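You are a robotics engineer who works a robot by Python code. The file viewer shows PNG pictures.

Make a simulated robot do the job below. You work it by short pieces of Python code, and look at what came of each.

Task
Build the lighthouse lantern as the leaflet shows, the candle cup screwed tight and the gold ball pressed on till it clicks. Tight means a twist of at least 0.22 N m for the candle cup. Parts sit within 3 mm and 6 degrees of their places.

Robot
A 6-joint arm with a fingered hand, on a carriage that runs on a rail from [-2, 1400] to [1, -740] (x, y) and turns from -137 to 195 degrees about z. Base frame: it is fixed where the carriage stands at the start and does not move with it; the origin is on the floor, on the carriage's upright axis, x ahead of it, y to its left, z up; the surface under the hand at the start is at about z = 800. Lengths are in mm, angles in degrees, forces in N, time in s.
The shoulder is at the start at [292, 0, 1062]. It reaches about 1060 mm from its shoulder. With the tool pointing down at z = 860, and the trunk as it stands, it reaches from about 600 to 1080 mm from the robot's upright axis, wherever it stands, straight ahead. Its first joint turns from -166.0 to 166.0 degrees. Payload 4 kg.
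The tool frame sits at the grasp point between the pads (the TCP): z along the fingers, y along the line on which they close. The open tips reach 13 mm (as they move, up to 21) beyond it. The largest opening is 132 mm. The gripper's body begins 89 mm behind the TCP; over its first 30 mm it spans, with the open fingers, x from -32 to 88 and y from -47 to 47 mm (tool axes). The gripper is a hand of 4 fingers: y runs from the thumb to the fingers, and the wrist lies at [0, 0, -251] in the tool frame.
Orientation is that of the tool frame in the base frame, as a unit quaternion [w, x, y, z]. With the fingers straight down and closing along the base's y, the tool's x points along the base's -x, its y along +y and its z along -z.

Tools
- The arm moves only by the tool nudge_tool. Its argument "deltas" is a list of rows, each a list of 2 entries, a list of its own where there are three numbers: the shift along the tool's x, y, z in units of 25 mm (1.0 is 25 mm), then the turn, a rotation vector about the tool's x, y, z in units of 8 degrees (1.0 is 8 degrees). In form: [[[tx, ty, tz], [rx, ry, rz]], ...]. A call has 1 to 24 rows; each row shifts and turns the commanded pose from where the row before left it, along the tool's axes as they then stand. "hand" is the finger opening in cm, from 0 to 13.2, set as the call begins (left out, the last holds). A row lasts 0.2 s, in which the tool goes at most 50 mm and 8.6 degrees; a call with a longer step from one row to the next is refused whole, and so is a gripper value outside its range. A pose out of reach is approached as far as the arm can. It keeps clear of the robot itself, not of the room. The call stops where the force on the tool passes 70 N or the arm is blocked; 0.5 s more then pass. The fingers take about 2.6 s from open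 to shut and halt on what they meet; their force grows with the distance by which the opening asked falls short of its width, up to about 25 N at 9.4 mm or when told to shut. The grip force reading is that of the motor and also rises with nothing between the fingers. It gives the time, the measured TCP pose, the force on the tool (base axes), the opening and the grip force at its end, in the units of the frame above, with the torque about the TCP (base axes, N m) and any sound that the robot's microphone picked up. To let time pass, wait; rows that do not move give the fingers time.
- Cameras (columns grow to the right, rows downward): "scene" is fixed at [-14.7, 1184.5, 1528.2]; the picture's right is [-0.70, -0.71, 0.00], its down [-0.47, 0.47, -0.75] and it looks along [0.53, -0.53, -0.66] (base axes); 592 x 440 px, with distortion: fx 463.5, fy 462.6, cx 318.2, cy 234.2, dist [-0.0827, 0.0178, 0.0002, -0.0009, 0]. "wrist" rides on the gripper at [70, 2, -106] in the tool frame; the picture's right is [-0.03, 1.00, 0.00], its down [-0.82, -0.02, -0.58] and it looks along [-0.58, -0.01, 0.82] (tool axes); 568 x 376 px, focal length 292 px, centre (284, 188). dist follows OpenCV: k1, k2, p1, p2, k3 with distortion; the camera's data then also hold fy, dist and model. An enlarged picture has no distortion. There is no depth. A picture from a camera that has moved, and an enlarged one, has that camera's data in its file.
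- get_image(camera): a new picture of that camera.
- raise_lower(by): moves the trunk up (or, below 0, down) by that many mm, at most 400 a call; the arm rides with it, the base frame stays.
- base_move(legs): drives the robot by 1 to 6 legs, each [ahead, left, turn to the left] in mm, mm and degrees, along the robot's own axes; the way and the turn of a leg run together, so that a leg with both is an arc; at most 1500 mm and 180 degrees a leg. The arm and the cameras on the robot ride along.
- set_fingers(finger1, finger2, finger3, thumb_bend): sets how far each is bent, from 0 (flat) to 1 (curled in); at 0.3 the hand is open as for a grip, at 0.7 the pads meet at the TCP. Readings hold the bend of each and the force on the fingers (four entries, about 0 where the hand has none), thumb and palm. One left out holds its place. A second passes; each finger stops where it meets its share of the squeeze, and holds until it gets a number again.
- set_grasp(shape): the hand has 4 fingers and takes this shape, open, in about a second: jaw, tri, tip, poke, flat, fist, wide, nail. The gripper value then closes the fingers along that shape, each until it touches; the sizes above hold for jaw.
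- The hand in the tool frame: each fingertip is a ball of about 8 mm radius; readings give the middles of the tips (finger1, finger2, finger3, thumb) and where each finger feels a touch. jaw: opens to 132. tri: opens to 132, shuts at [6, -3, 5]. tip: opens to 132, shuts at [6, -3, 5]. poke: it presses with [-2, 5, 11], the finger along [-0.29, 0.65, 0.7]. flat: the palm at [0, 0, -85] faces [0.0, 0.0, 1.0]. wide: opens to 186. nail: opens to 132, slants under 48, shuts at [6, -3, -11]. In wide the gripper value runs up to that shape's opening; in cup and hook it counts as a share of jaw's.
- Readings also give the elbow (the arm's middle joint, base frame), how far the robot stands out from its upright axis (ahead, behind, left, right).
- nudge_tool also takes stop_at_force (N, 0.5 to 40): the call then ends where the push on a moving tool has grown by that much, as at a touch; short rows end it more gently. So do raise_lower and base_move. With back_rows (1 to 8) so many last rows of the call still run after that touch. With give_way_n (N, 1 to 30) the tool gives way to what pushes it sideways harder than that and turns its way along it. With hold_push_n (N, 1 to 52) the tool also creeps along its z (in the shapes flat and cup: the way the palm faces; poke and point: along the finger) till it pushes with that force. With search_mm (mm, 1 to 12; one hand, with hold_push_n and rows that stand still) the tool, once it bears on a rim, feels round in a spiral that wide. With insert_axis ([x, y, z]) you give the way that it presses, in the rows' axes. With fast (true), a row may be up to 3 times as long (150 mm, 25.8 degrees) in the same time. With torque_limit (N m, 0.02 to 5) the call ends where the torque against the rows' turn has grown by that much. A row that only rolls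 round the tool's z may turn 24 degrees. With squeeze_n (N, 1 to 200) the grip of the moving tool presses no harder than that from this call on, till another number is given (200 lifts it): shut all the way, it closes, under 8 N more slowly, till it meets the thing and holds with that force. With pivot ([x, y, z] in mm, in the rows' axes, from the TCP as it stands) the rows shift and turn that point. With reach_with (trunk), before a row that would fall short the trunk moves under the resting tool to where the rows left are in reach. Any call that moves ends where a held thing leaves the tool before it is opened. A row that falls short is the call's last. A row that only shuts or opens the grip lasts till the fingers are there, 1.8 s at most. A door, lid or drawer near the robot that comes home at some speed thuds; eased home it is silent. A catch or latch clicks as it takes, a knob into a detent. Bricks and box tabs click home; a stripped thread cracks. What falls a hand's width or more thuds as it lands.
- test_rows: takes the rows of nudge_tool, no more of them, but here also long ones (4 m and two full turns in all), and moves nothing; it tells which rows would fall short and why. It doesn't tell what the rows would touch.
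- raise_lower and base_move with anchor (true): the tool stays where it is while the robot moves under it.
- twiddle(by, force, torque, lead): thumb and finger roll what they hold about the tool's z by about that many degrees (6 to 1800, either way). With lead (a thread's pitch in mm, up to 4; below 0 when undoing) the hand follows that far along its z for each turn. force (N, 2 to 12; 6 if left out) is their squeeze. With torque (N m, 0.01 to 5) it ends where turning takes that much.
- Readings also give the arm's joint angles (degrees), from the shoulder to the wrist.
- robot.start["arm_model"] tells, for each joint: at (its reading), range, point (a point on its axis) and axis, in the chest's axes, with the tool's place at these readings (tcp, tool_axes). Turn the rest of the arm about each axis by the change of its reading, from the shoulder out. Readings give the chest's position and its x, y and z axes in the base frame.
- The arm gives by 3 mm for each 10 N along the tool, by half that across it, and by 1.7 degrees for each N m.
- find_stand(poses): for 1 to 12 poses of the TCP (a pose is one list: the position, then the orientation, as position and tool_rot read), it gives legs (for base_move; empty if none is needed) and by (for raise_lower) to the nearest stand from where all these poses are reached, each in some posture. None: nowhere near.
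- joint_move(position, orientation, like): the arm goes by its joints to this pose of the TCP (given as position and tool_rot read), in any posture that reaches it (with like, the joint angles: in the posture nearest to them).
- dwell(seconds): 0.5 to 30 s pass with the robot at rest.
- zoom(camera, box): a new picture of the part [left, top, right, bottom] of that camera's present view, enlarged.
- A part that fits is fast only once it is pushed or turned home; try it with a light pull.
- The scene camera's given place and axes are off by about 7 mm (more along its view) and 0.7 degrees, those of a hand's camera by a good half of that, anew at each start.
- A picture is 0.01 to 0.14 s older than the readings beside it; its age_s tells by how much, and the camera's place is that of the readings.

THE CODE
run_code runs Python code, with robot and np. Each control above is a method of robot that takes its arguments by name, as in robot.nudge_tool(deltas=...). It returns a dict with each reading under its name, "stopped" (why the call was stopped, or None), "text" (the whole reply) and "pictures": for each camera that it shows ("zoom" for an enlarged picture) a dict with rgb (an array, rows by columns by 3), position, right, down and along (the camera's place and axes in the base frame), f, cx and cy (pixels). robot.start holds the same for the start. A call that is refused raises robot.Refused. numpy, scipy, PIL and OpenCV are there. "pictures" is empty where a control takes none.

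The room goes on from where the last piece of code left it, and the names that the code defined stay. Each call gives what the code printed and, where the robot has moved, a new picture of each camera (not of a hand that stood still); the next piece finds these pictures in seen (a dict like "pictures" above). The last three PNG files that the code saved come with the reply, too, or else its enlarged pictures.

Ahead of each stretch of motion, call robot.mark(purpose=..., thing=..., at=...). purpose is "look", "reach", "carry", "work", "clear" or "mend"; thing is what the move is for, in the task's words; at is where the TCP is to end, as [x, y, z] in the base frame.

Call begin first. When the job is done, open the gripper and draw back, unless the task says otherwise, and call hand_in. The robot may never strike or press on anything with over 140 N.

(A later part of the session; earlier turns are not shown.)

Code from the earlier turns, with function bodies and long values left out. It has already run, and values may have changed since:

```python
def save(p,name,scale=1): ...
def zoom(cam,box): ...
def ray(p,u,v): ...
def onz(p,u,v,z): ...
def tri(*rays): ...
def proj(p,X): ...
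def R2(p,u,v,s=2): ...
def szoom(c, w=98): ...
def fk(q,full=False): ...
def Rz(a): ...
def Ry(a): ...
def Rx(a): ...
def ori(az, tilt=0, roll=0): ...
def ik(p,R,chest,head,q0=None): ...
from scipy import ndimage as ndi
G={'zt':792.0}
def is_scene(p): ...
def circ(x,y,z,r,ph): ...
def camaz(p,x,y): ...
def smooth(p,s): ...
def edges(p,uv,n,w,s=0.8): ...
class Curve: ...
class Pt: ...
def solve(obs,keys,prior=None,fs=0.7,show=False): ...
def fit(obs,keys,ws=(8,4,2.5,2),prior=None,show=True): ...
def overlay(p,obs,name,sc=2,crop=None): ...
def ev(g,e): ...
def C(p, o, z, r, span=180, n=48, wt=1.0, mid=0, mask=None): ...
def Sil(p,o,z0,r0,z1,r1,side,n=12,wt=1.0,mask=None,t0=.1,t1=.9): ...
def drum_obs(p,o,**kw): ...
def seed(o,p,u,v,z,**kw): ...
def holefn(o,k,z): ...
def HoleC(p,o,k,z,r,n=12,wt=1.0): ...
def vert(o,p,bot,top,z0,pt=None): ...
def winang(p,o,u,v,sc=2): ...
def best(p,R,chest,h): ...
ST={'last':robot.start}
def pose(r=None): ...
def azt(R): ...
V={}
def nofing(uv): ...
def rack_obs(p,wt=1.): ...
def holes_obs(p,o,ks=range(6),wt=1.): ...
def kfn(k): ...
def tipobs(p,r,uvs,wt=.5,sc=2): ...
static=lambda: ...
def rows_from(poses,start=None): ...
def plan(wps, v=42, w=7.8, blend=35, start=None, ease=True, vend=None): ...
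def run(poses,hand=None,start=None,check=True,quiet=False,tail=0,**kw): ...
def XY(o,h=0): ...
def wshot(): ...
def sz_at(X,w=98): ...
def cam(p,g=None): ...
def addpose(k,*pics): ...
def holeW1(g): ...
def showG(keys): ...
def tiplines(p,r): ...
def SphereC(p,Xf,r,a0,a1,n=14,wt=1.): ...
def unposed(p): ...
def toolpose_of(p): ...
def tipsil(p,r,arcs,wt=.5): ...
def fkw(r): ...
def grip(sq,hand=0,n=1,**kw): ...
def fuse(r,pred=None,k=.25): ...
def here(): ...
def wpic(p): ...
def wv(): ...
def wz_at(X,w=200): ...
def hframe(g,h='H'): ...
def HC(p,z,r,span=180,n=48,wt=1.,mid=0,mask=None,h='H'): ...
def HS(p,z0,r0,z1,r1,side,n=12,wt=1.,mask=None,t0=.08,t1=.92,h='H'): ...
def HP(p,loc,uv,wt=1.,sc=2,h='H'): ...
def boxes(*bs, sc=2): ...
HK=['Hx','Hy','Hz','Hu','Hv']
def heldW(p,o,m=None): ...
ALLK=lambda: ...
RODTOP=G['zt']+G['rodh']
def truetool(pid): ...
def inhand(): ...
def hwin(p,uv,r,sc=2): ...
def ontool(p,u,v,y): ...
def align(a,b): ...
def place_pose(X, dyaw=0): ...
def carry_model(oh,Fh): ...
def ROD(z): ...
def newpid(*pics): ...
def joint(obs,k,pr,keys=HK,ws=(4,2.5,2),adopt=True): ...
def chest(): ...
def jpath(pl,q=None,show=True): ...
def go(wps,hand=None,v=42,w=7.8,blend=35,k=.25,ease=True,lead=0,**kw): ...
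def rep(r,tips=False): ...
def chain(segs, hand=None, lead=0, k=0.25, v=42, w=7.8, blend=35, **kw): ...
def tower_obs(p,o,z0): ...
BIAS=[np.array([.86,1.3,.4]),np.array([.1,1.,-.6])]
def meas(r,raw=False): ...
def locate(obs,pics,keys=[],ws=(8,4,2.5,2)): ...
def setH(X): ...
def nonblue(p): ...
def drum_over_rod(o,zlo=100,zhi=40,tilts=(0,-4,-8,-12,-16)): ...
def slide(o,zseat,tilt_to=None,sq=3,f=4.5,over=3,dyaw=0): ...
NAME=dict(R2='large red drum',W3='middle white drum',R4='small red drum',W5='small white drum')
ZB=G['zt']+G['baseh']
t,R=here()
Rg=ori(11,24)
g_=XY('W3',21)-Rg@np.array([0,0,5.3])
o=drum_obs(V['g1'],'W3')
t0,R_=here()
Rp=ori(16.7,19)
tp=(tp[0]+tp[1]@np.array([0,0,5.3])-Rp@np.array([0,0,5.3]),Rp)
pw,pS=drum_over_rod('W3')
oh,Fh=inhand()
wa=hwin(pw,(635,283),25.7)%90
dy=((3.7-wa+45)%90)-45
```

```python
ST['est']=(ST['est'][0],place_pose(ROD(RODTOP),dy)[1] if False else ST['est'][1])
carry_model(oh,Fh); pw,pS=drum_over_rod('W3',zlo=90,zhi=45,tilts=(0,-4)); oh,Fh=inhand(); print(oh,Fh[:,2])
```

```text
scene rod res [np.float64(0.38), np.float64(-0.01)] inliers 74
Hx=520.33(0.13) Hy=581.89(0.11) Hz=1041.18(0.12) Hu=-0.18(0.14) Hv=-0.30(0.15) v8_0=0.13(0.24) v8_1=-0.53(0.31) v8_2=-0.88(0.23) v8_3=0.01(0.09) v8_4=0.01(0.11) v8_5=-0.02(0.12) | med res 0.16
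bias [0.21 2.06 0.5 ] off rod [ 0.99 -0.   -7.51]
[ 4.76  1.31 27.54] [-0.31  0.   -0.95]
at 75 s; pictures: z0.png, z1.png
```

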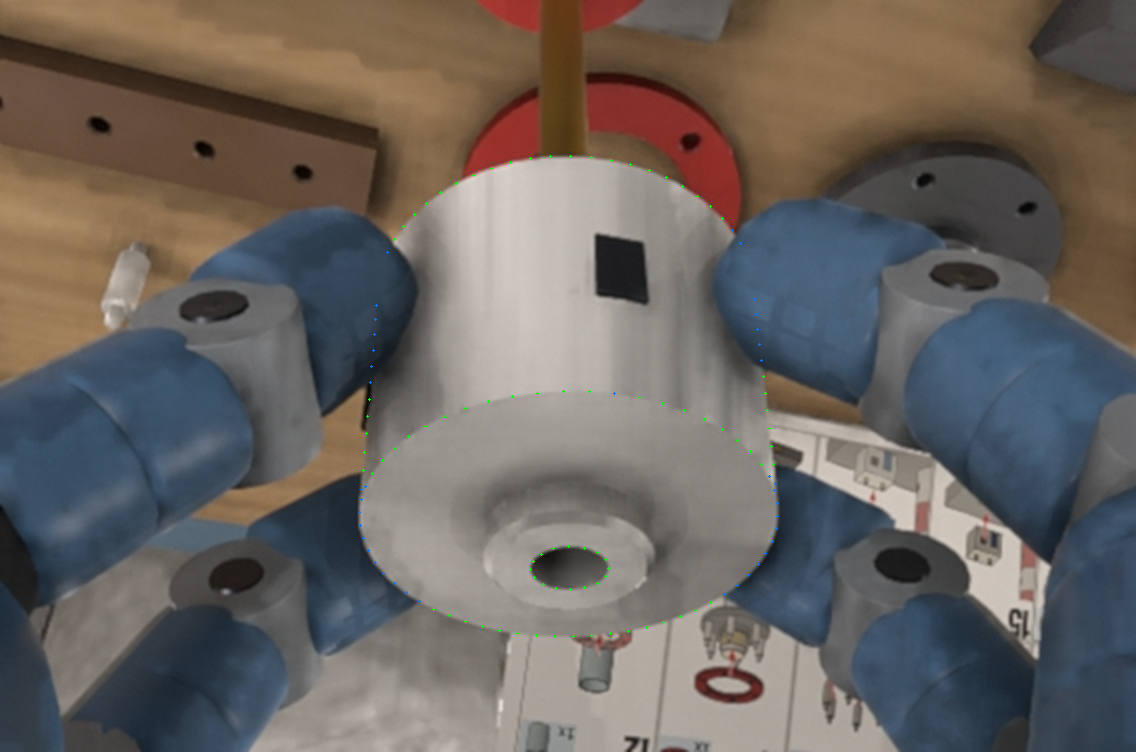

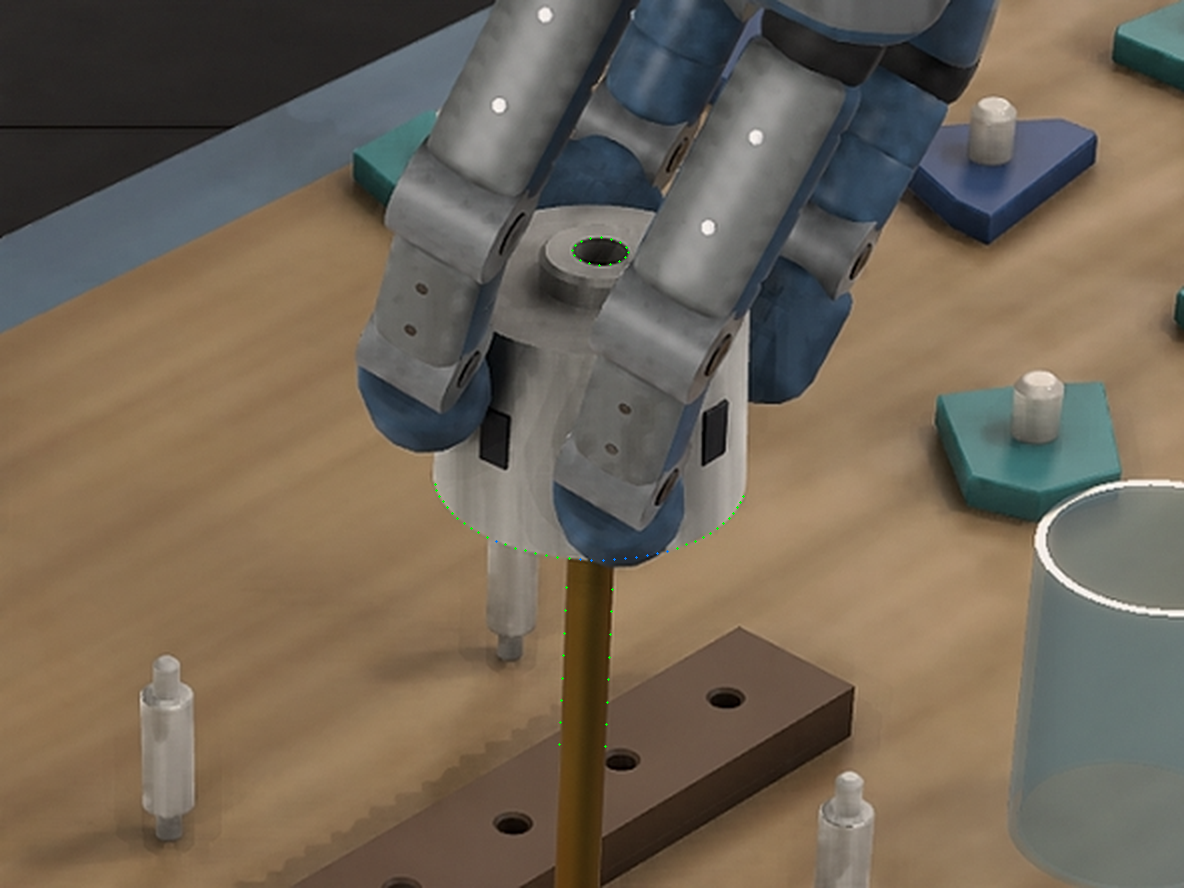

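```python
def slide(o,zseat,tilt_to=None,sq=3,f=4.5,over=3,dyaw=0,z0=None):
    h=G[o+'h']; oh,Fh=inhand(); t,R=here(); z0=RODTOP-1 if z0 is None else z0
    a=place_pose(ROD(z0),dyaw); wps=[a]
    if tilt_to:
        b=(a[0]+[0,0,RODTOP-h-5-z0],a[1]); az,_,ro=azt(a[1]); R2_=ori(az,tilt_to,ro)
        gl=((np.array([0,0,5.3])-oh)@Fh[:,2]); pl_=oh+Fh[:,2]*gl
        c=(b[0]+b[1]@pl_-[0,0,40]-R2_@pl_,R2_); e=(ROD(zseat-over+gl)-R2_@pl_,R2_); wps+=[b,c,e]
    else: wps+=[(a[0]+[0,0,zseat-over-z0],a[1])]
    robot.mark(purpose='carry',thing=NAME[o],at=(wps[-1][0]+[0,0,over]).tolist())
    print('expect z',wps[-1][0][2]+over)
    st=here(); pl=[a,(a[0]-[0,0,3],a[1])]+plan(wps[1:],10,2.2,2,start=(a[0]-[0,0,3],a[1]))
    r=run(pl,start=st,squeeze_n=sq,stop_at_force=f)
    if r['stopped']: fuse(r); ST['est']=(np.r_[(ST['est'][0][:2]+pl[-1][0][:2])/2,ST['est'][0][2]],pl[-1][1]) if abs(ST['est'][0][2]-pl[-1][0][2])<8 else ST['est']
    else: fuse(r,pl[-1],0)
    print('  est',ST['est'][0]); return r
r=slide('W3',ZB+G['W1h']+G['R2h'],24,z0=G['Hz'])
save(sz_at(ROD(930)),'z0.png',2)
```

```text
expect z 947.4783665459487
t 81.2 p [515.5 581.2 947.6] ori [18.21 23.84 -0.08] F [0.4, 0.5, 1.3] T [-0.05, 0.03, 0.04] w 35.2 ff [3.7, 3.7, 3.0, 0.0, 4.2, 0.0] q [  80.4   -4.1  122.5   12.1   39.6 -117.2] ["stopped in row 16: the force on the tool changed by as much as was asked; the commanded pose now lies on the row's line, as far along as the tool got"]
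  est [515.51 579.37 947.34]
at 81 s; pictures: scene, wrist, z0.png
```

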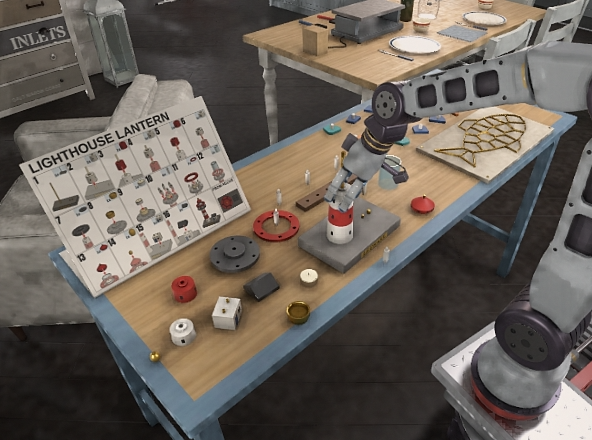

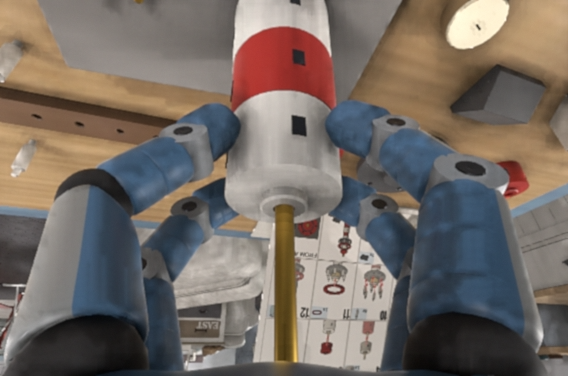

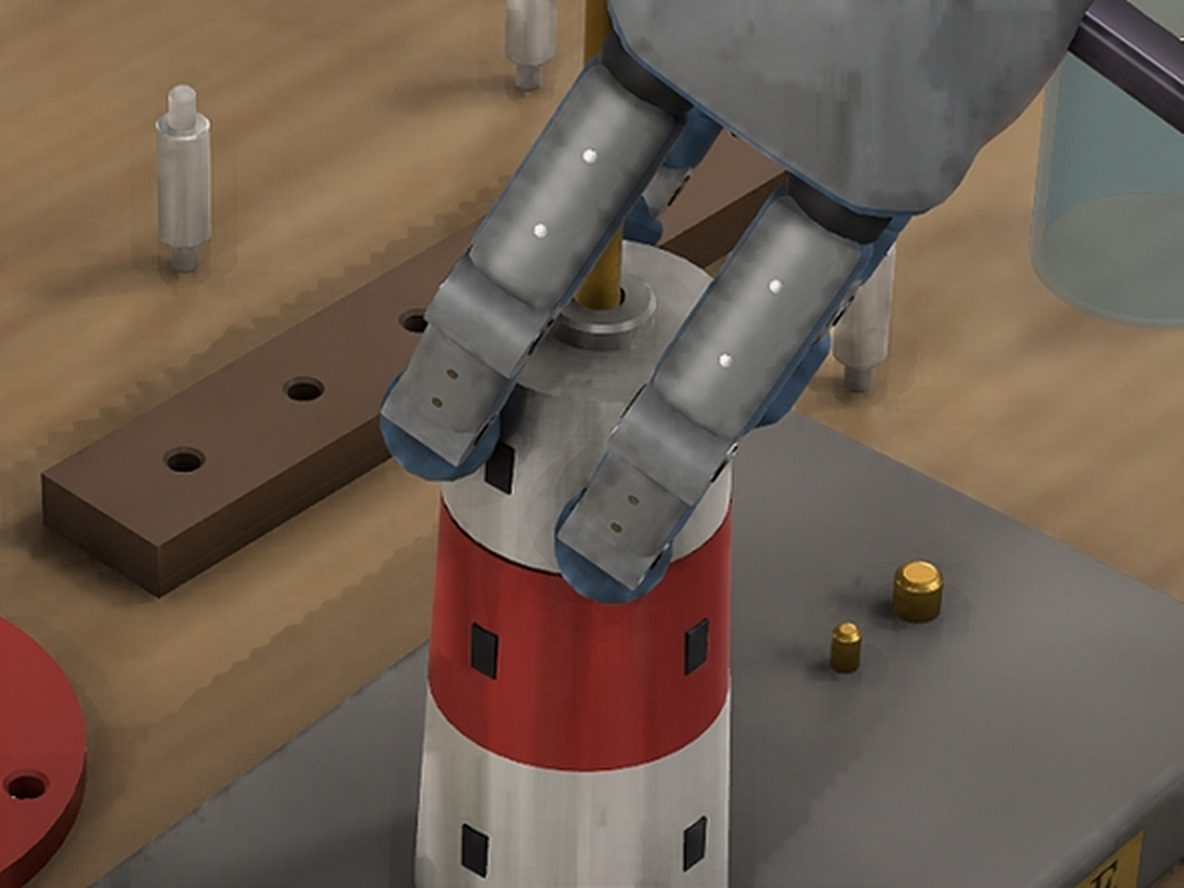

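```python
t,R=here(); Rg=ori(47,0); g_=XY('R4',19+5.3)
r=chain([(dict(purpose='clear',thing=NAME['W3']),[(t-R[:,2]*140,R)]),(dict(purpose='reach',thing=NAME['R4'],at=g_),[(np.array([500,690,1075.]),ori(28,15)),(g_+[0,-10,100],Rg),(g_+[0,0,42],Rg)])],hand=62,lead=3,k=0)
V['h1']=wz_at(XY('R4',20),240); o=drum_obs(V['h1'],'R4'); locate(o,[V['h1']]); overlay(V['h1'],o,'z0.png')
```

```text
t 84.1 p [ 467.3  574.1 1068.4] ori [18.61 23.42  0.14] F [-0.7, 0.6, 0.8] T [0.02, 0.0, -0.01] w 61.4 ff [0.0, 0.0, 0.0, 0.1, 0.0, 0.0] q [  81.8  -14.   112.5    9.7   59.9 -114.5] []
t 87.2 p [636.5 925.5 861.7] ori [47.39 -0.36  0.03] F [-0.1, 0.0, 0.8] T [0.01, 0.02, 0.02] w 61.3 ff [0.1, 0.0, 0.0, 0.1, 0.0, 0.1] q [  46.6   42.3   64.1   -0.1   73.9 -104.7] []
  est [640.47 923.74 865.13] dev [-4.2 -0.5 -3.4] [-0.28  0.21  0.35]
v9_0=-0.83(0.38) v9_1=0.07(0.46) v9_2=3.09(0.32) v9_3=-0.19(0.16) v9_4=0.07(0.13) v9_5=0.01(0.12) | med res 0.46
  bias [-2.9   1.34 -6.56] est [639.5  923.48 868.01] [47.01 -0.18 -0.07]
at 87 s; pictures: scene, wrist, z0.png
```

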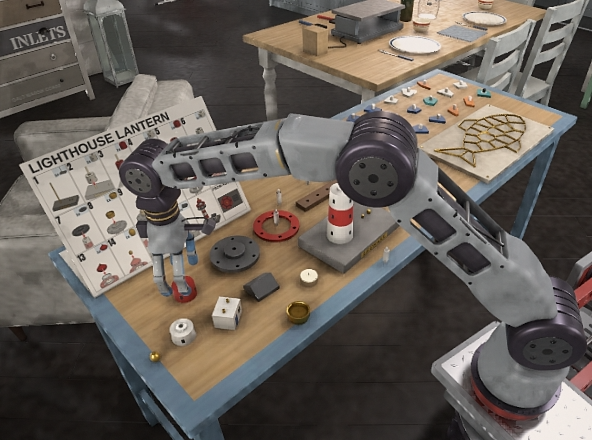

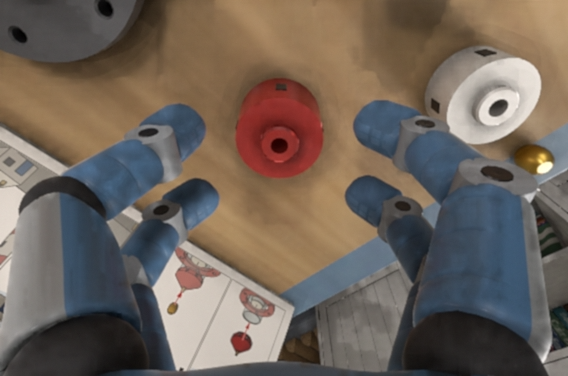

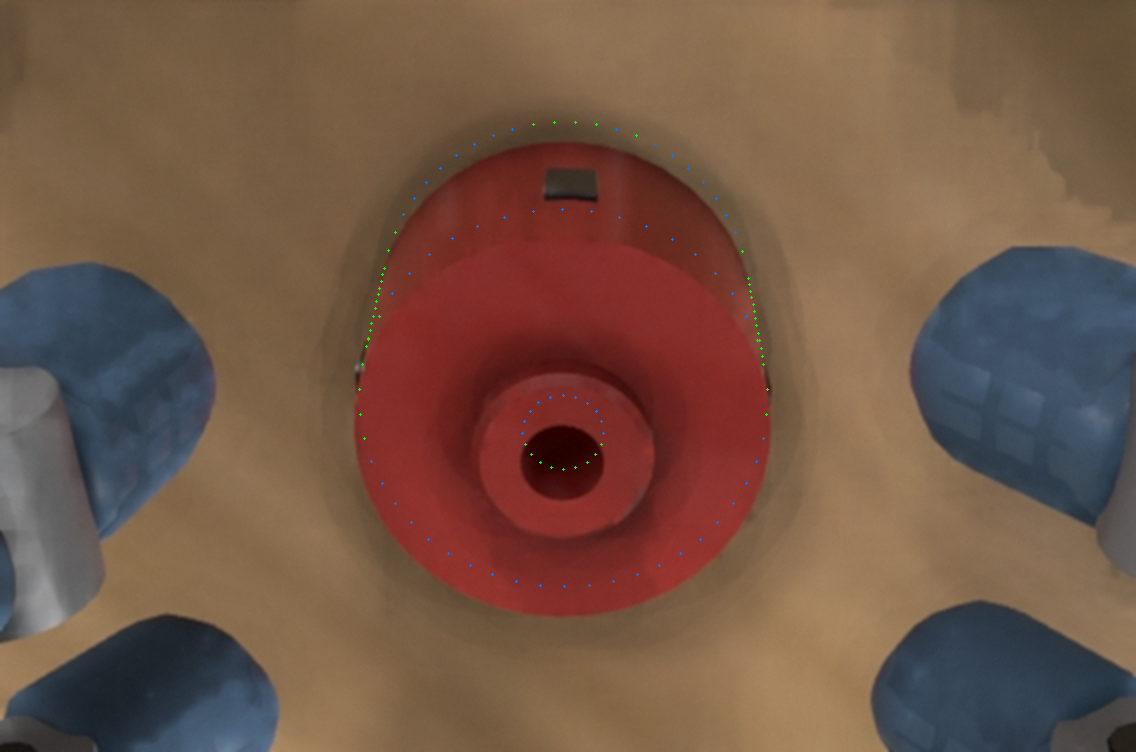

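```python
BIAS.pop(); ST['est']=meas(ST['last'])
V['h1']=wz_at(XY('R4',20),240); V['h1L']=wpic(zoom('wrist',[0,0,180,119])); V['h1R']=wpic(zoom('wrist',[388,30,568,149])); V['h1B']=wpic(zoom('wrist',[470,125,568,190]))
def topdrum(p,o,wt=.7): return [C(p,o,f'zt+{o}h',o+'rt',wt=wt),C(p,o,'zt',o+'rb',span=55,n=16,wt=wt),C(p,o,f'zt+{o}h+boss','rhole',n=16,wt=wt)]
H1=topdrum(V['h1'],'R4')+topdrum(V['h1R'],'W5')+holes_obs(V['h1L'],'gal',[0,5],wt=.7)
locate(H1,[V['h1'],V['h1L'],V['h1R'],V['h1B']])
overlay(V['h1'],H1,'z0.png'); overlay(V['h1L'],H1,'z1.png',sc=1); overlay(V['h1R'],H1,'z2.png',sc=1)
```

```text
v10_0=2.29(0.25) v10_1=-0.83(0.22) v10_2=0.70(0.15) v10_3=0.19(0.09) v10_4=-0.10(0.08) v10_5=0.01(0.03) | med res 0.12
  bias [-2.14  2.05 -1.23] est [638.74 922.77 862.68] [47.36 -0.14  0.02]
at 87 s; pictures: z0.png, z1.png, z2.png
```

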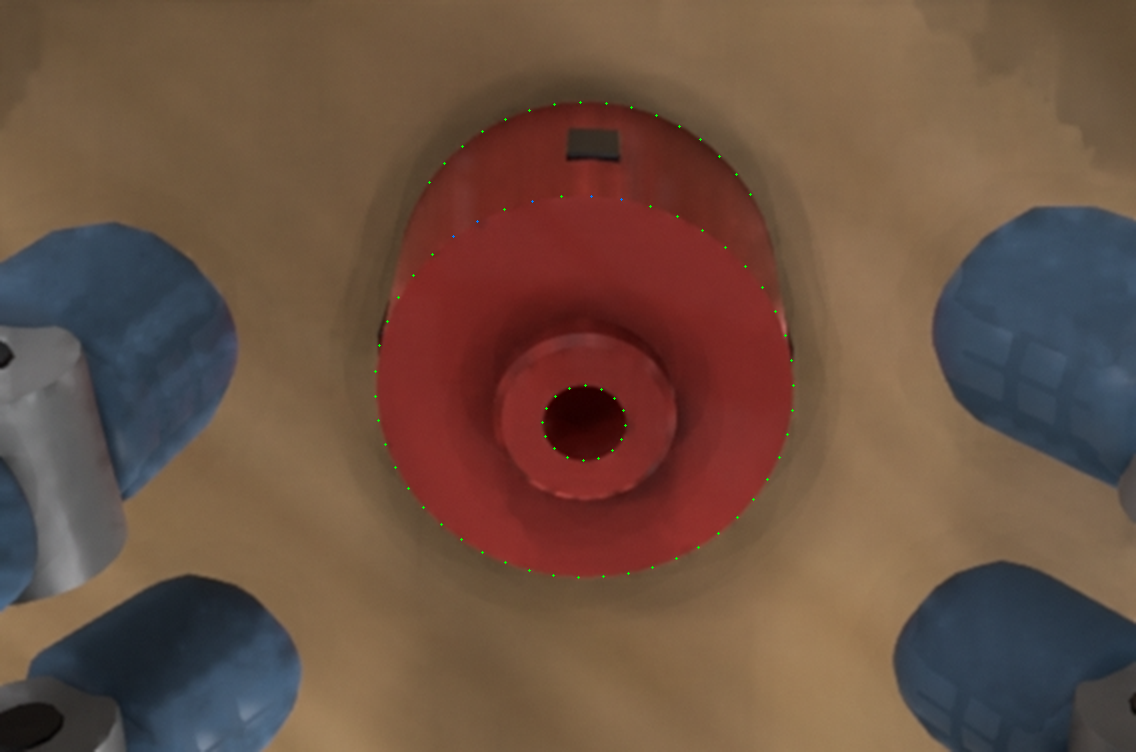

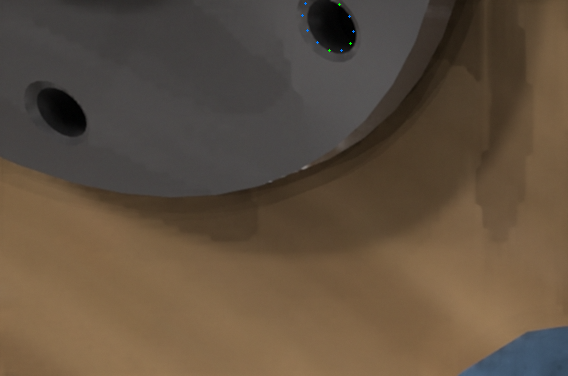

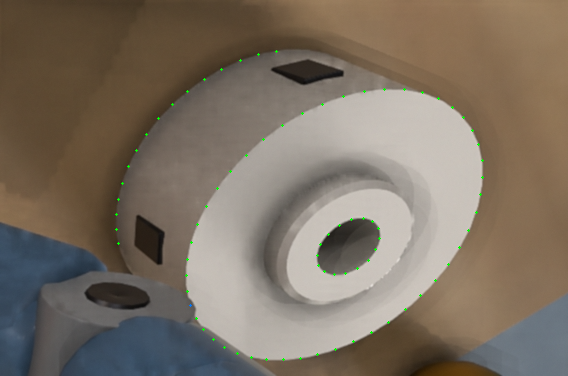

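```python
robot.mark(purpose='reach',thing=NAME['R4'],at=g_.tolist())
r=go([(g_+[0,0,22],Rg),(g_,Rg)],v=25,hand=54,k=0)
r=grip(10,n=2)
setH(XY('R4')); oh,Fh=inhand()
pw=wz_at(XY('R4',15),300); HW=heldW(pw,'R4',nonblue(pw)); fit(HW,HK,ws=(10,6,3,2)); oh,Fh=inhand(); print(oh,Fh[:,2]); overlay(pw,HW,'z0.png')
```

```text
t 88.0 p [639.6 925.9 823.1] ori [47.39 -0.36  0.03] F [0.1, 0.3, 0.3] T [-0.01, 0.0, -0.02] w 54.5 ff [0.0, 0.0, 0.0, 0.1, 0.0, 0.1] q [  46.6   44.    67.    -0.1   69.3 -104.6] []
  est [640.47 923.74 823.13] dev [-1.35  0.23 -0.22] [-0.25  0.21  0.32]
t 89.8 p [639.6 925.9 823.1] ori [47.39 -0.26 -0.01] F [0.0, -0.6, 0.1] T [0.01, -0.02, 0.01] w 28.0 ff [10.2, 8.9, 9.6, 0.0, 7.7, 0.0] q [  46.6   44.    67.    -0.1   69.2 -104.6] ['mean force: [0.03, -0.1, 0.11]']
  tips [[17.8, 22.1, 4.8], [-17.7, 19.3, 4.2], [-18.8, -22.3, 5.2], [18.5, -20.3, 4.8]] touch [[14.4, 18.1, 5.7], [-15.3, 18.5, 6.6], [-14.5, -17.4, 5.8], [15.3, -16.5, 4.8]]
Hx=641.05(0.08) Hy=924.24(0.09) Hz=798.69(0.10) Hu=0.45(0.15) Hv=0.50(0.15) | med res 0.21
[-0.76 -0.08 24.44] [-0.01  0.   -1.  ]
at 90 s; pictures: scene, wrist, z0.png
```

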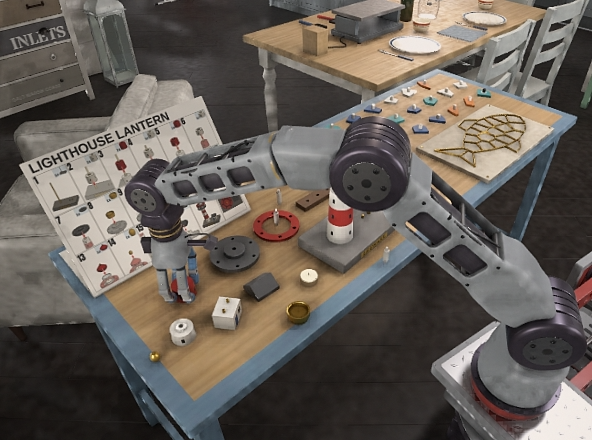

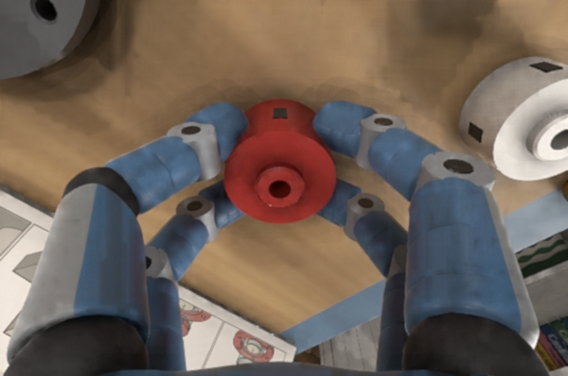

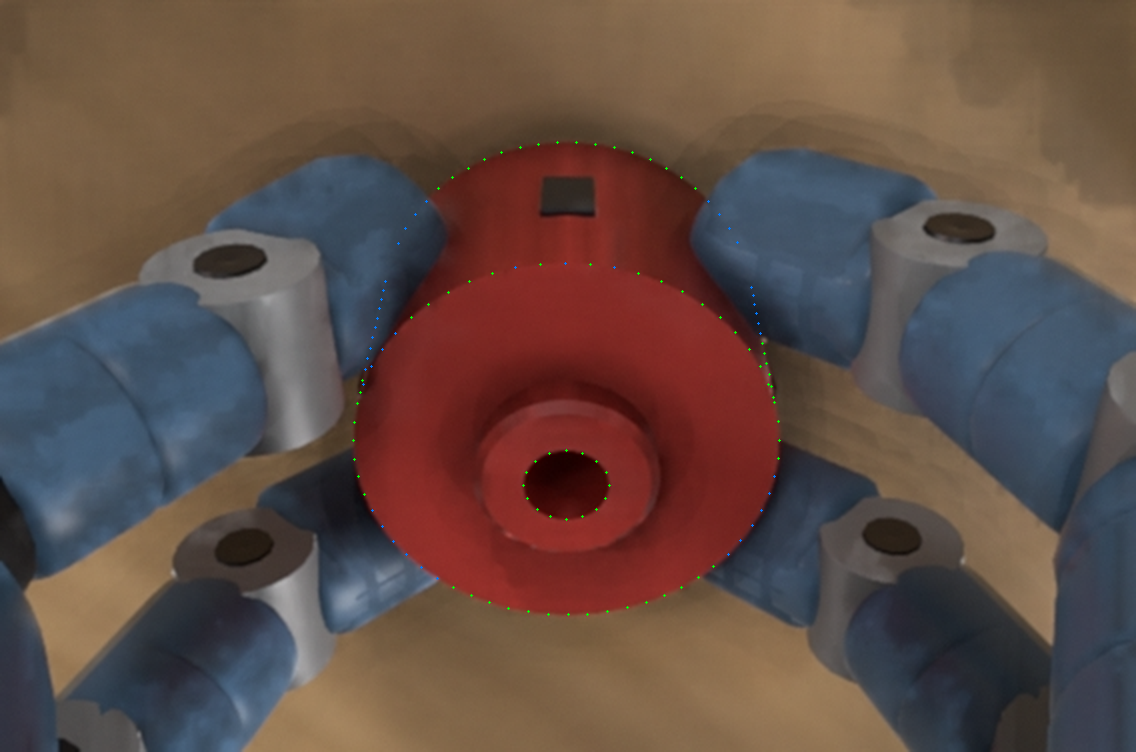

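```python
wa=hwin(pw,(567,196),24.2)%90; print(wa); dy=((3.7-wa+45)%90)-45; dy=dy-90 if dy>0 else dy; print(dy)
t0,R_=here(); tp=place_pose(ROD(RODTOP+7),dy)
robot.mark(purpose='carry',thing=NAME['R4'],at=ROD(G['zt']+183).tolist())
r=go([(t0+[0,0,65],R_),(tp[0]+[35,95,12],tp[1]),tp],blend=45,k=0.6)
carry_model(oh,Fh)
X,F=hframe(G); pw=wz_at(X+[0,0,15],300); pT=wpic(zoom('wrist',[190,0,370,119])); pS=sz_at(X+[0,0,5]); pF=wv()
HW=heldW(pw,'R4',nonblue(pw)); fit(HW,HK,ws=(6,3,2)); print(inhand())
rodW=[Sil(pT,'rod','zt+rodh-84','rodr','zt+rodh-62','rodr',s,n=16) for s in(-1,1)]
overlay(pT,rodW,'z0.png'); m=nonblue(pS); HSn=[HC(pS,0,G['R4rb'],span=80,n=40,mask=m),HC(pS,G['R4h']+5,4.5,n=16,mask=m)]; overlay(pS,HSn,'z1.png')
```

```text
45.57844918677256
-41.878449186772556
t 93.0 p [ 516.7  585.8 1080.8] ori [ 5.27  0.57 -0.14] F [0.5, 0.4, 0.2] T [0.03, 0.01, -0.01] w 28.7 ff [8.2, 6.1, 8.7, 0.1, 6.2, 0.0] q [ 75.6   5.3  87.7  -0.1  86.5 -91.7] []
  est [ 517.78  582.8  1080.93] dev [-0.85  1.55  1.35] [-0.15  0.14  0.19]
Hx=519.11(0.08) Hy=582.77(0.10) Hz=1056.48(0.11) Hu=-0.05(0.11) Hv=0.41(0.19) | med res 0.22
(array([-1.08, -0.13, 24.47]), array([[-1.  , -0.09, -0.01],
       [-0.09,  1.  ,  0.01],
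       [ 0.01,  0.01, -1.  ]]))
at 93 s; pictures: scene, wrist, z0.png, z1.png
```

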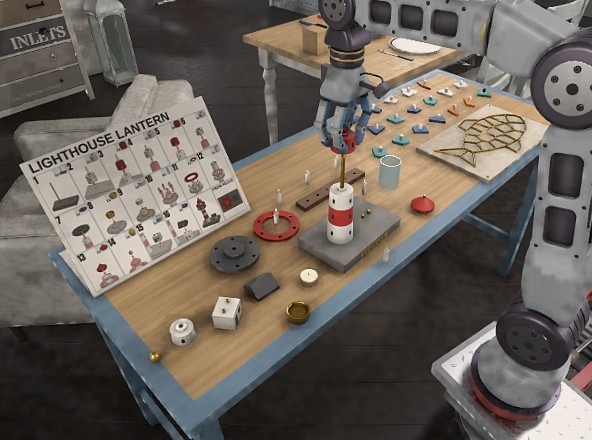

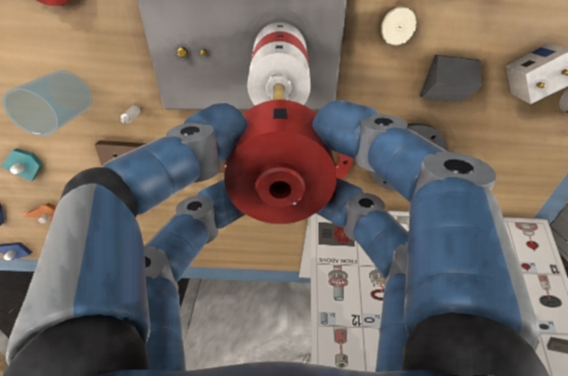

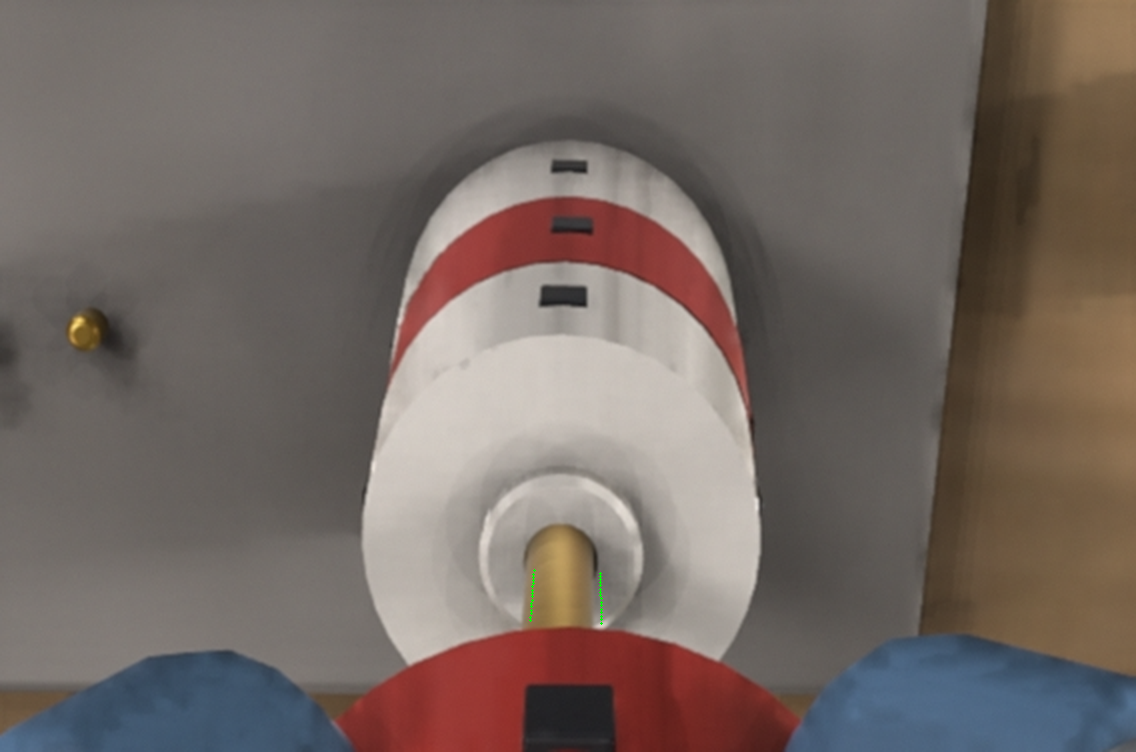

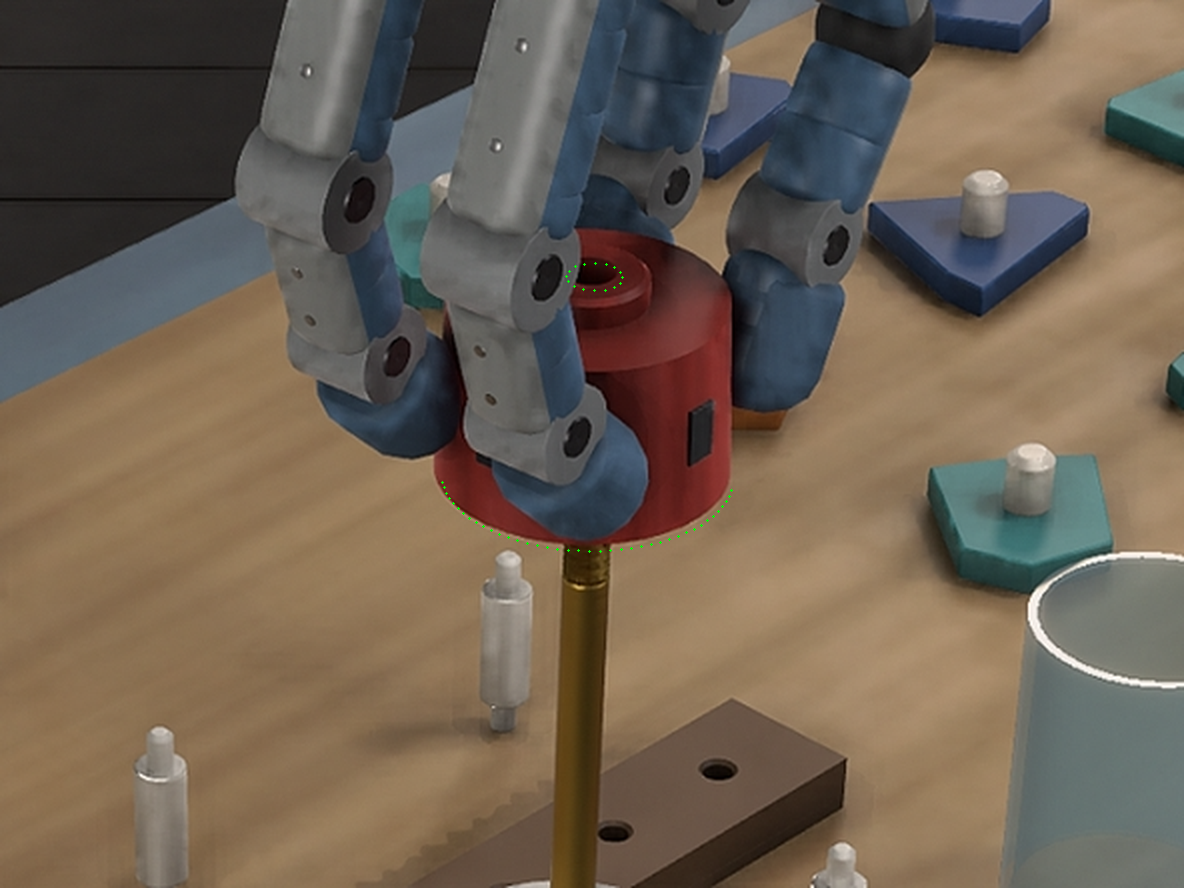

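```python
OV={n:wpic(zoom('wrist',b)) for n,b in dict(pegs=[140,10,260,90],glass=[0,60,150,160],can=[370,0,500,105],house=[480,30,568,110]).items()}
OV['ballW']=V['ballW']
G.update(T3x=G['rodx'],T3y=G['rody'],T3z=ZB+G['W1h']+G['R2h']+G['W3h'])
top3=[C(pT,'T3','T3z','W3rt',span=110,n=40)]
k,pr=newpid(pw,pT,OV['pegs'],OV['glass'],OV['can'],OV['house']); pr2=dict(pr,T3x=(G['rodx'],.6),T3y=(G['rody'],.6))
HSn[1].mask=boxes((540,240,585,300))
fit(HW+rodW+HSn+top3,HK+list(pr2),ws=(6,4,2.5,2),prior=pr2); ST['est']=truetool(k)
BIAS.append(meas(ST['last'],True)[0]-ST['est'][0]); print('bias',BIAS[-1],'off rod',hframe(G)[0]-ROD(RODTOP))
overlay(pT,rodW+top3,'z0.png',sc=1); overlay(pS,HSn,'z1.png',sc=1)
```

```text
Hx=519.37(0.18) Hy=583.77(0.17) Hz=1057.79(0.16) Hu=0.18(0.20) Hv=0.30(0.20) v11_0=0.77(0.42) v11_1=0.90(0.39) v11_2=1.59(0.24) v11_3=0.02(0.10) v11_4=0.23(0.18) v11_5=0.01(0.12) T3x=519.69(0.36) T3y=582.11(0.07) | med res 0.23
bias [-0.64  1.31 -1.16] off rod [0.03 1.88 9.1 ]
at 93 s; pictures: z0.png, z1.png
```

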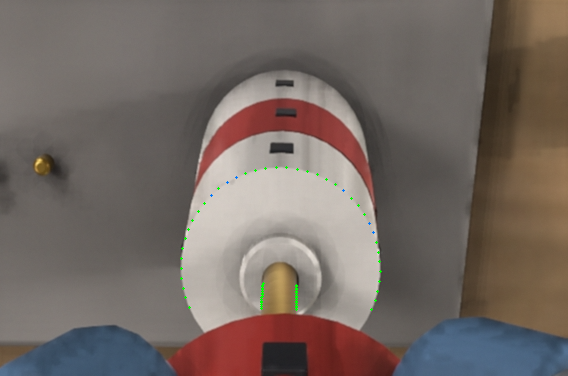

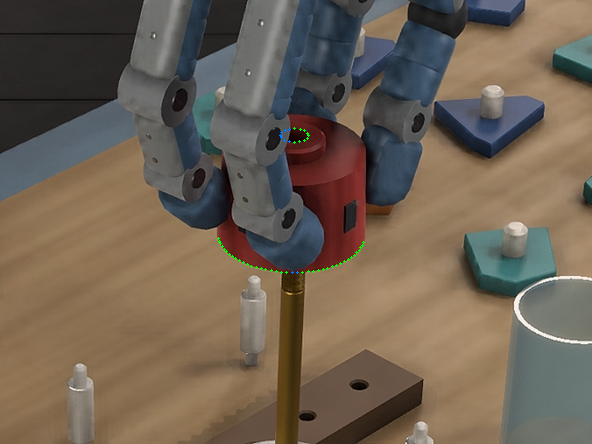

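```python
r=slide('R4',G['T3z'],None,sq=6,f=5,z0=RODTOP+3)
save(sz_at(ROD(975)),'z0.png',1)
```

```text
expect z 981.7884394484443
t 98.2 p [517.8 582.9 980.2] ori [4.93 0.81 0.08] F [0.0, -0.7, 1.4] T [0.05, 0.0, -0.01] w 29.1 ff [6.3, 4.0, 7.0, 0.1, 4.8, 0.0] q [ 75.9   6.2 102.    0.2  70.9 -91.6] ["stopped in row 13: the force on the tool changed by as much as was asked; the commanded pose now lies on the row's line, as far along as the tool got"]
  est [518.07 581.6  980.37]
at 98 s; pictures: scene, wrist, z0.png
```

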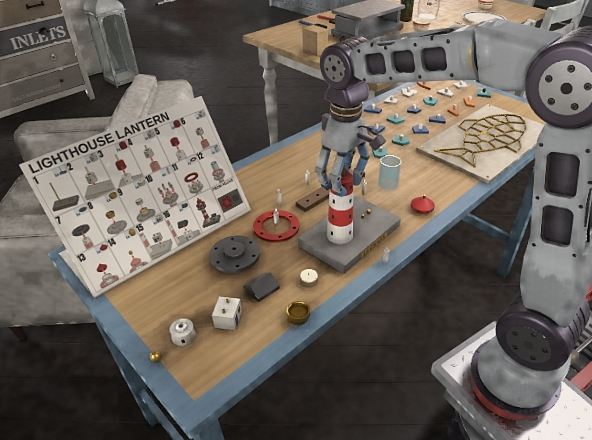

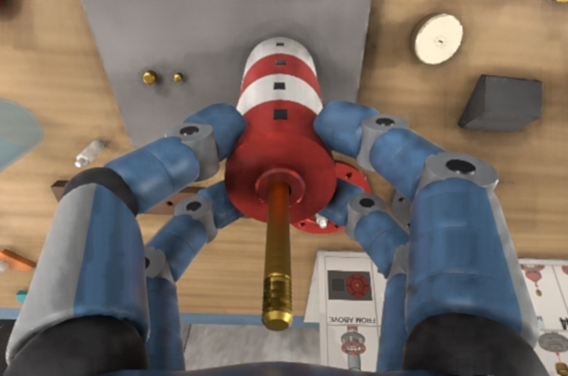

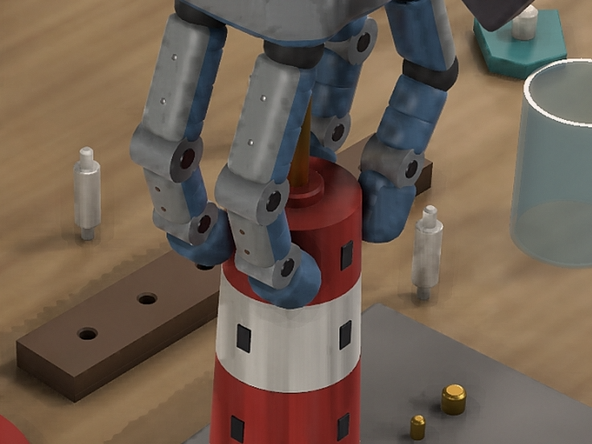

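```python
TH=wpic(zoom('wrist',[230,265,330,335])); save(TH,'z1.png',2)
t,R=here(); Rg=ori(59.6,0); g_=XY('W5',15.5+5.3)
r=chain([(dict(purpose='clear',thing=NAME['R4']),[(t+[0,0,100],R)]),(dict(purpose='reach',thing=NAME['W5'],at=g_),[(np.array([520,680,1080.]),ori(18,0)),(g_+[0,-12,100],Rg),(g_+[0,0,40],Rg)])],hand=56,lead=3,k=0.8)
V['i1']=wz_at(XY('W5',18),240); o=topdrum(V['i1'],'W5',1); OV['ball2']=wz_at([540,1051,G['zt']+10],90); OV['house2']=wpic(zoom('wrist',[0,0,260,172])); locate(o,[V['i1'],OV['ball2'],OV['house2']],ws=(12,8,4,2)); overlay(V['i1'],o,'z0.png')
```

```text
t 101.0 p [ 517.4  592.1 1072.2] ori [5.5  0.93 0.18] F [-1.1, 0.2, 0.3] T [0.04, 0.0, 0.02] w 56.3 ff [0.1, 0.0, 0.1, 0.0, 0.0, 0.0] q [ 74.7   5.1  89.3   0.1  84.7 -90.8] []
t 104.0 p [553.  986.2 858.9] ori [59.59 -0.27 -0.24] F [0.3, -0.4, -0.3] T [0.02, -0.04, -0.01] w 56.3 ff [0.0, 0.0, 0.1, 0.0, 0.0, 0.1] q [  37.9   37.3   73.6   -0.4   69.1 -108. ] []
  est [551.7  984.78 858.93] dev [ 1.76 -0.98 -0.88] [-0.37 -0.17 -0.04]
v12_0=1.77(0.29) v12_1=-0.83(0.26) v12_2=-0.18(0.17) v12_3=0.05(0.09) v12_4=-0.04(0.11) v12_5=-0.02(0.12) | med res 0.13
  bias [-1.54  2.16 -0.54] est [553.57 984.02 858.83] [59.54 -0.12 -0.27]
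at 104 s; pictures: scene, wrist, z1.png, z0.png
```

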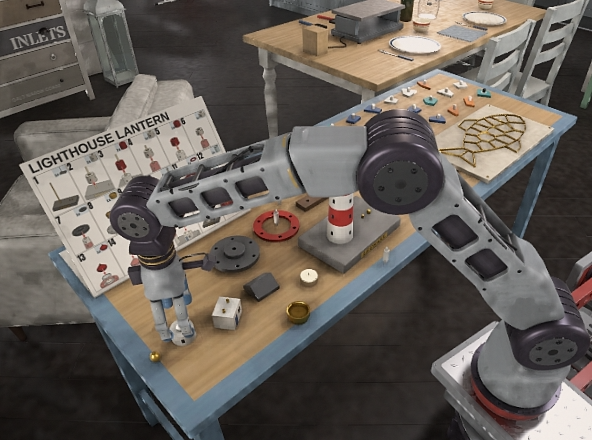

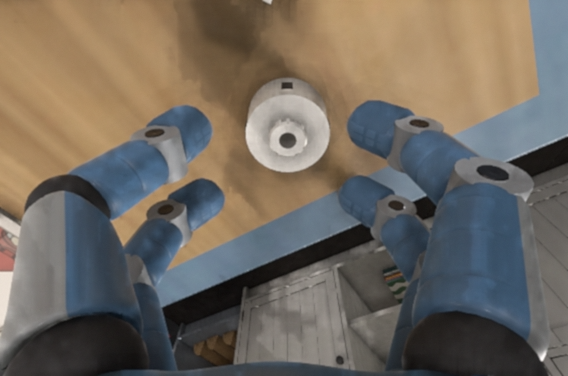

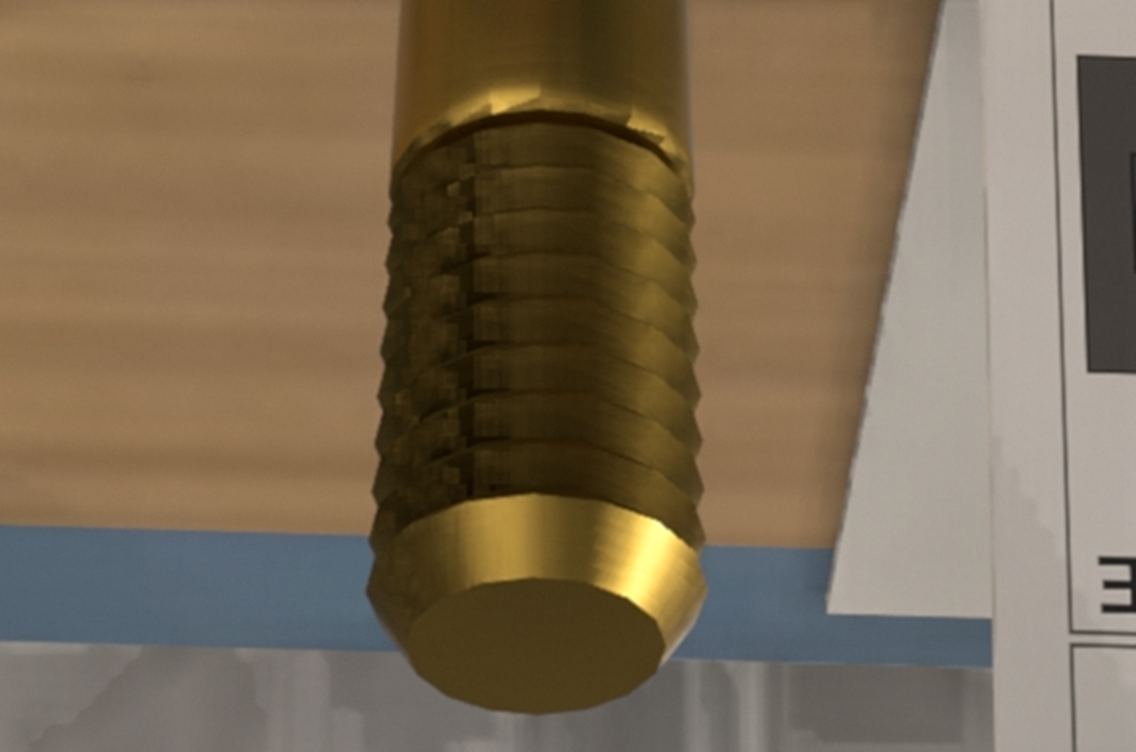

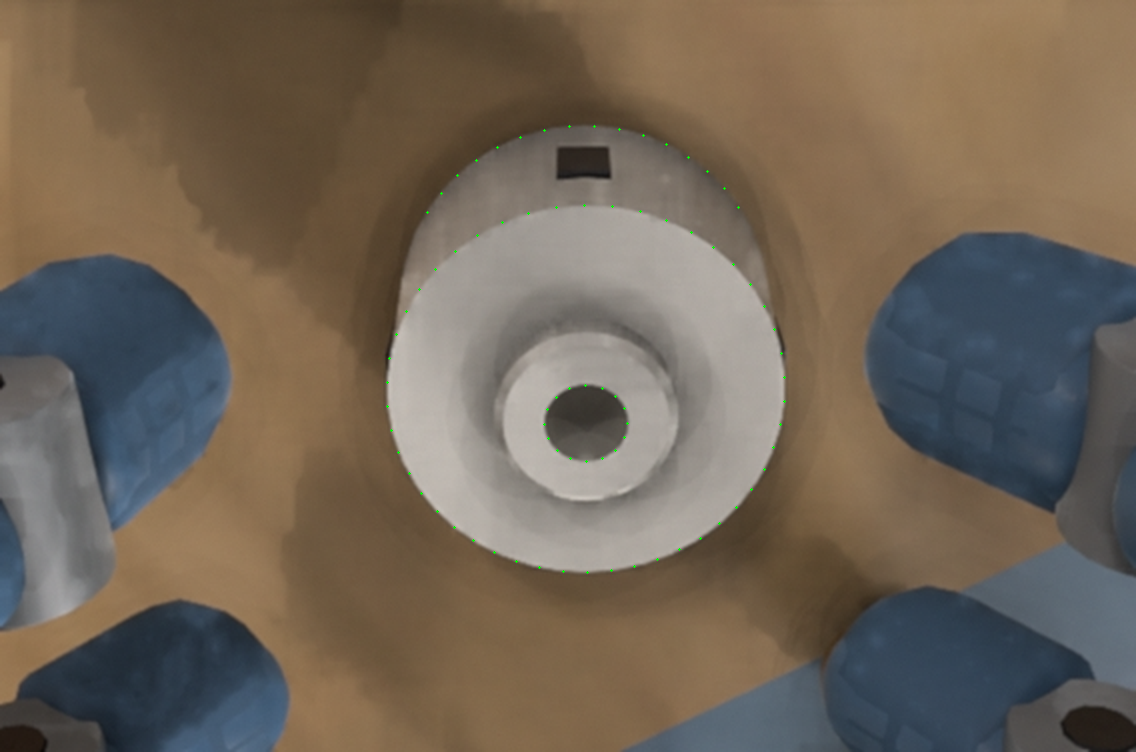

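```python
robot.mark(purpose='reach',thing=NAME['W5'],at=g_.tolist())
r=go([(g_+[0,0,22],Rg),(g_,Rg)],v=25,hand=50,k=0)
r=grip(10,n=2)
setH(XY('W5'))
pw=wz_at(XY('W5',13),300); HW=heldW(pw,'W5',nonblue(pw)); fit(HW,HK,ws=(10,6,3,2)); oh,Fh=inhand(); print(oh,Fh[:,2])
def findwin(p,r,z):
    # centre of the dark window that faces the camera
    o,F=hframe(G); c=cam(p); a0=camaz(c,o[0],o[1]); ph=a0+np.arange(-44,44,.25)
    uv=proj(c,o+circ(0,0,z,r,ph)@F.T); im=smooth(p,.8).max(-1); v=ndi.map_coordinates(im,[uv[:,1]-.5,uv[:,0]-.5],order=1)
    dark=v<(v.min()+np.median(v[100:-100]))/2; lab,n=ndi.label(dark); i=lab[88:-88][np.argmin(v[88:-88])]
    return ph[lab==i].mean()%90,(lab==i).sum()/4
wa,wd=findwin(pw,22.9,14); print(wa,wd); overlay(pw,HW,'z0.png',sc=1)
```

```text
t 104.9 p [549.3 988.5 819.2] ori [59.43  0.51 -0.03] F [-0.3, -0.1, -0.1] T [0.02, -0.02, -0.01] w 49.9 ff [0.0, 0.0, 0.1, 0.1, 0.0, 0.0] q [  37.8   38.6   77.5    0.2   63.5 -108.1] []
  est [550.29 985.56 819.63] dev [-0.72  1.07  0.03] [ 0.42 -0.25 -0.1 ]
t 106.5 p [549.2 988.5 819.2] ori [59.43  0.51 -0.03] F [-0.6, 0.5, -0.5] T [0.01, 0.01, 0.04] w 25.9 ff [9.1, 7.7, 9.0, 0.0, 7.8, 0.0] q [  37.8   38.6   77.5    0.2   63.5 -108.1] ['mean force: [0.07, -0.04, 0.11]']
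  tips [[18.1, 19.9, 4.2], [-17.9, 20.3, 3.7], [-18.4, -20.8, 4.6], [19.2, -19.1, 3.9]] touch [[15.3, 15.4, 5.2], [-15.3, 15.9, 5.0], [-14.9, -16.9, 5.7], [15.5, -14.9, 4.6]]
Hx=550.82(0.09) Hy=986.91(0.09) Hz=798.47(0.12) Hu=0.50(0.20) Hv=0.20(0.16) | med res 0.14
[-1.43  0.23 21.16] [-0.01 -0.01 -1.  ]
60.40540565386992 14.25
at 106 s; pictures: scene, wrist, z0.png
```

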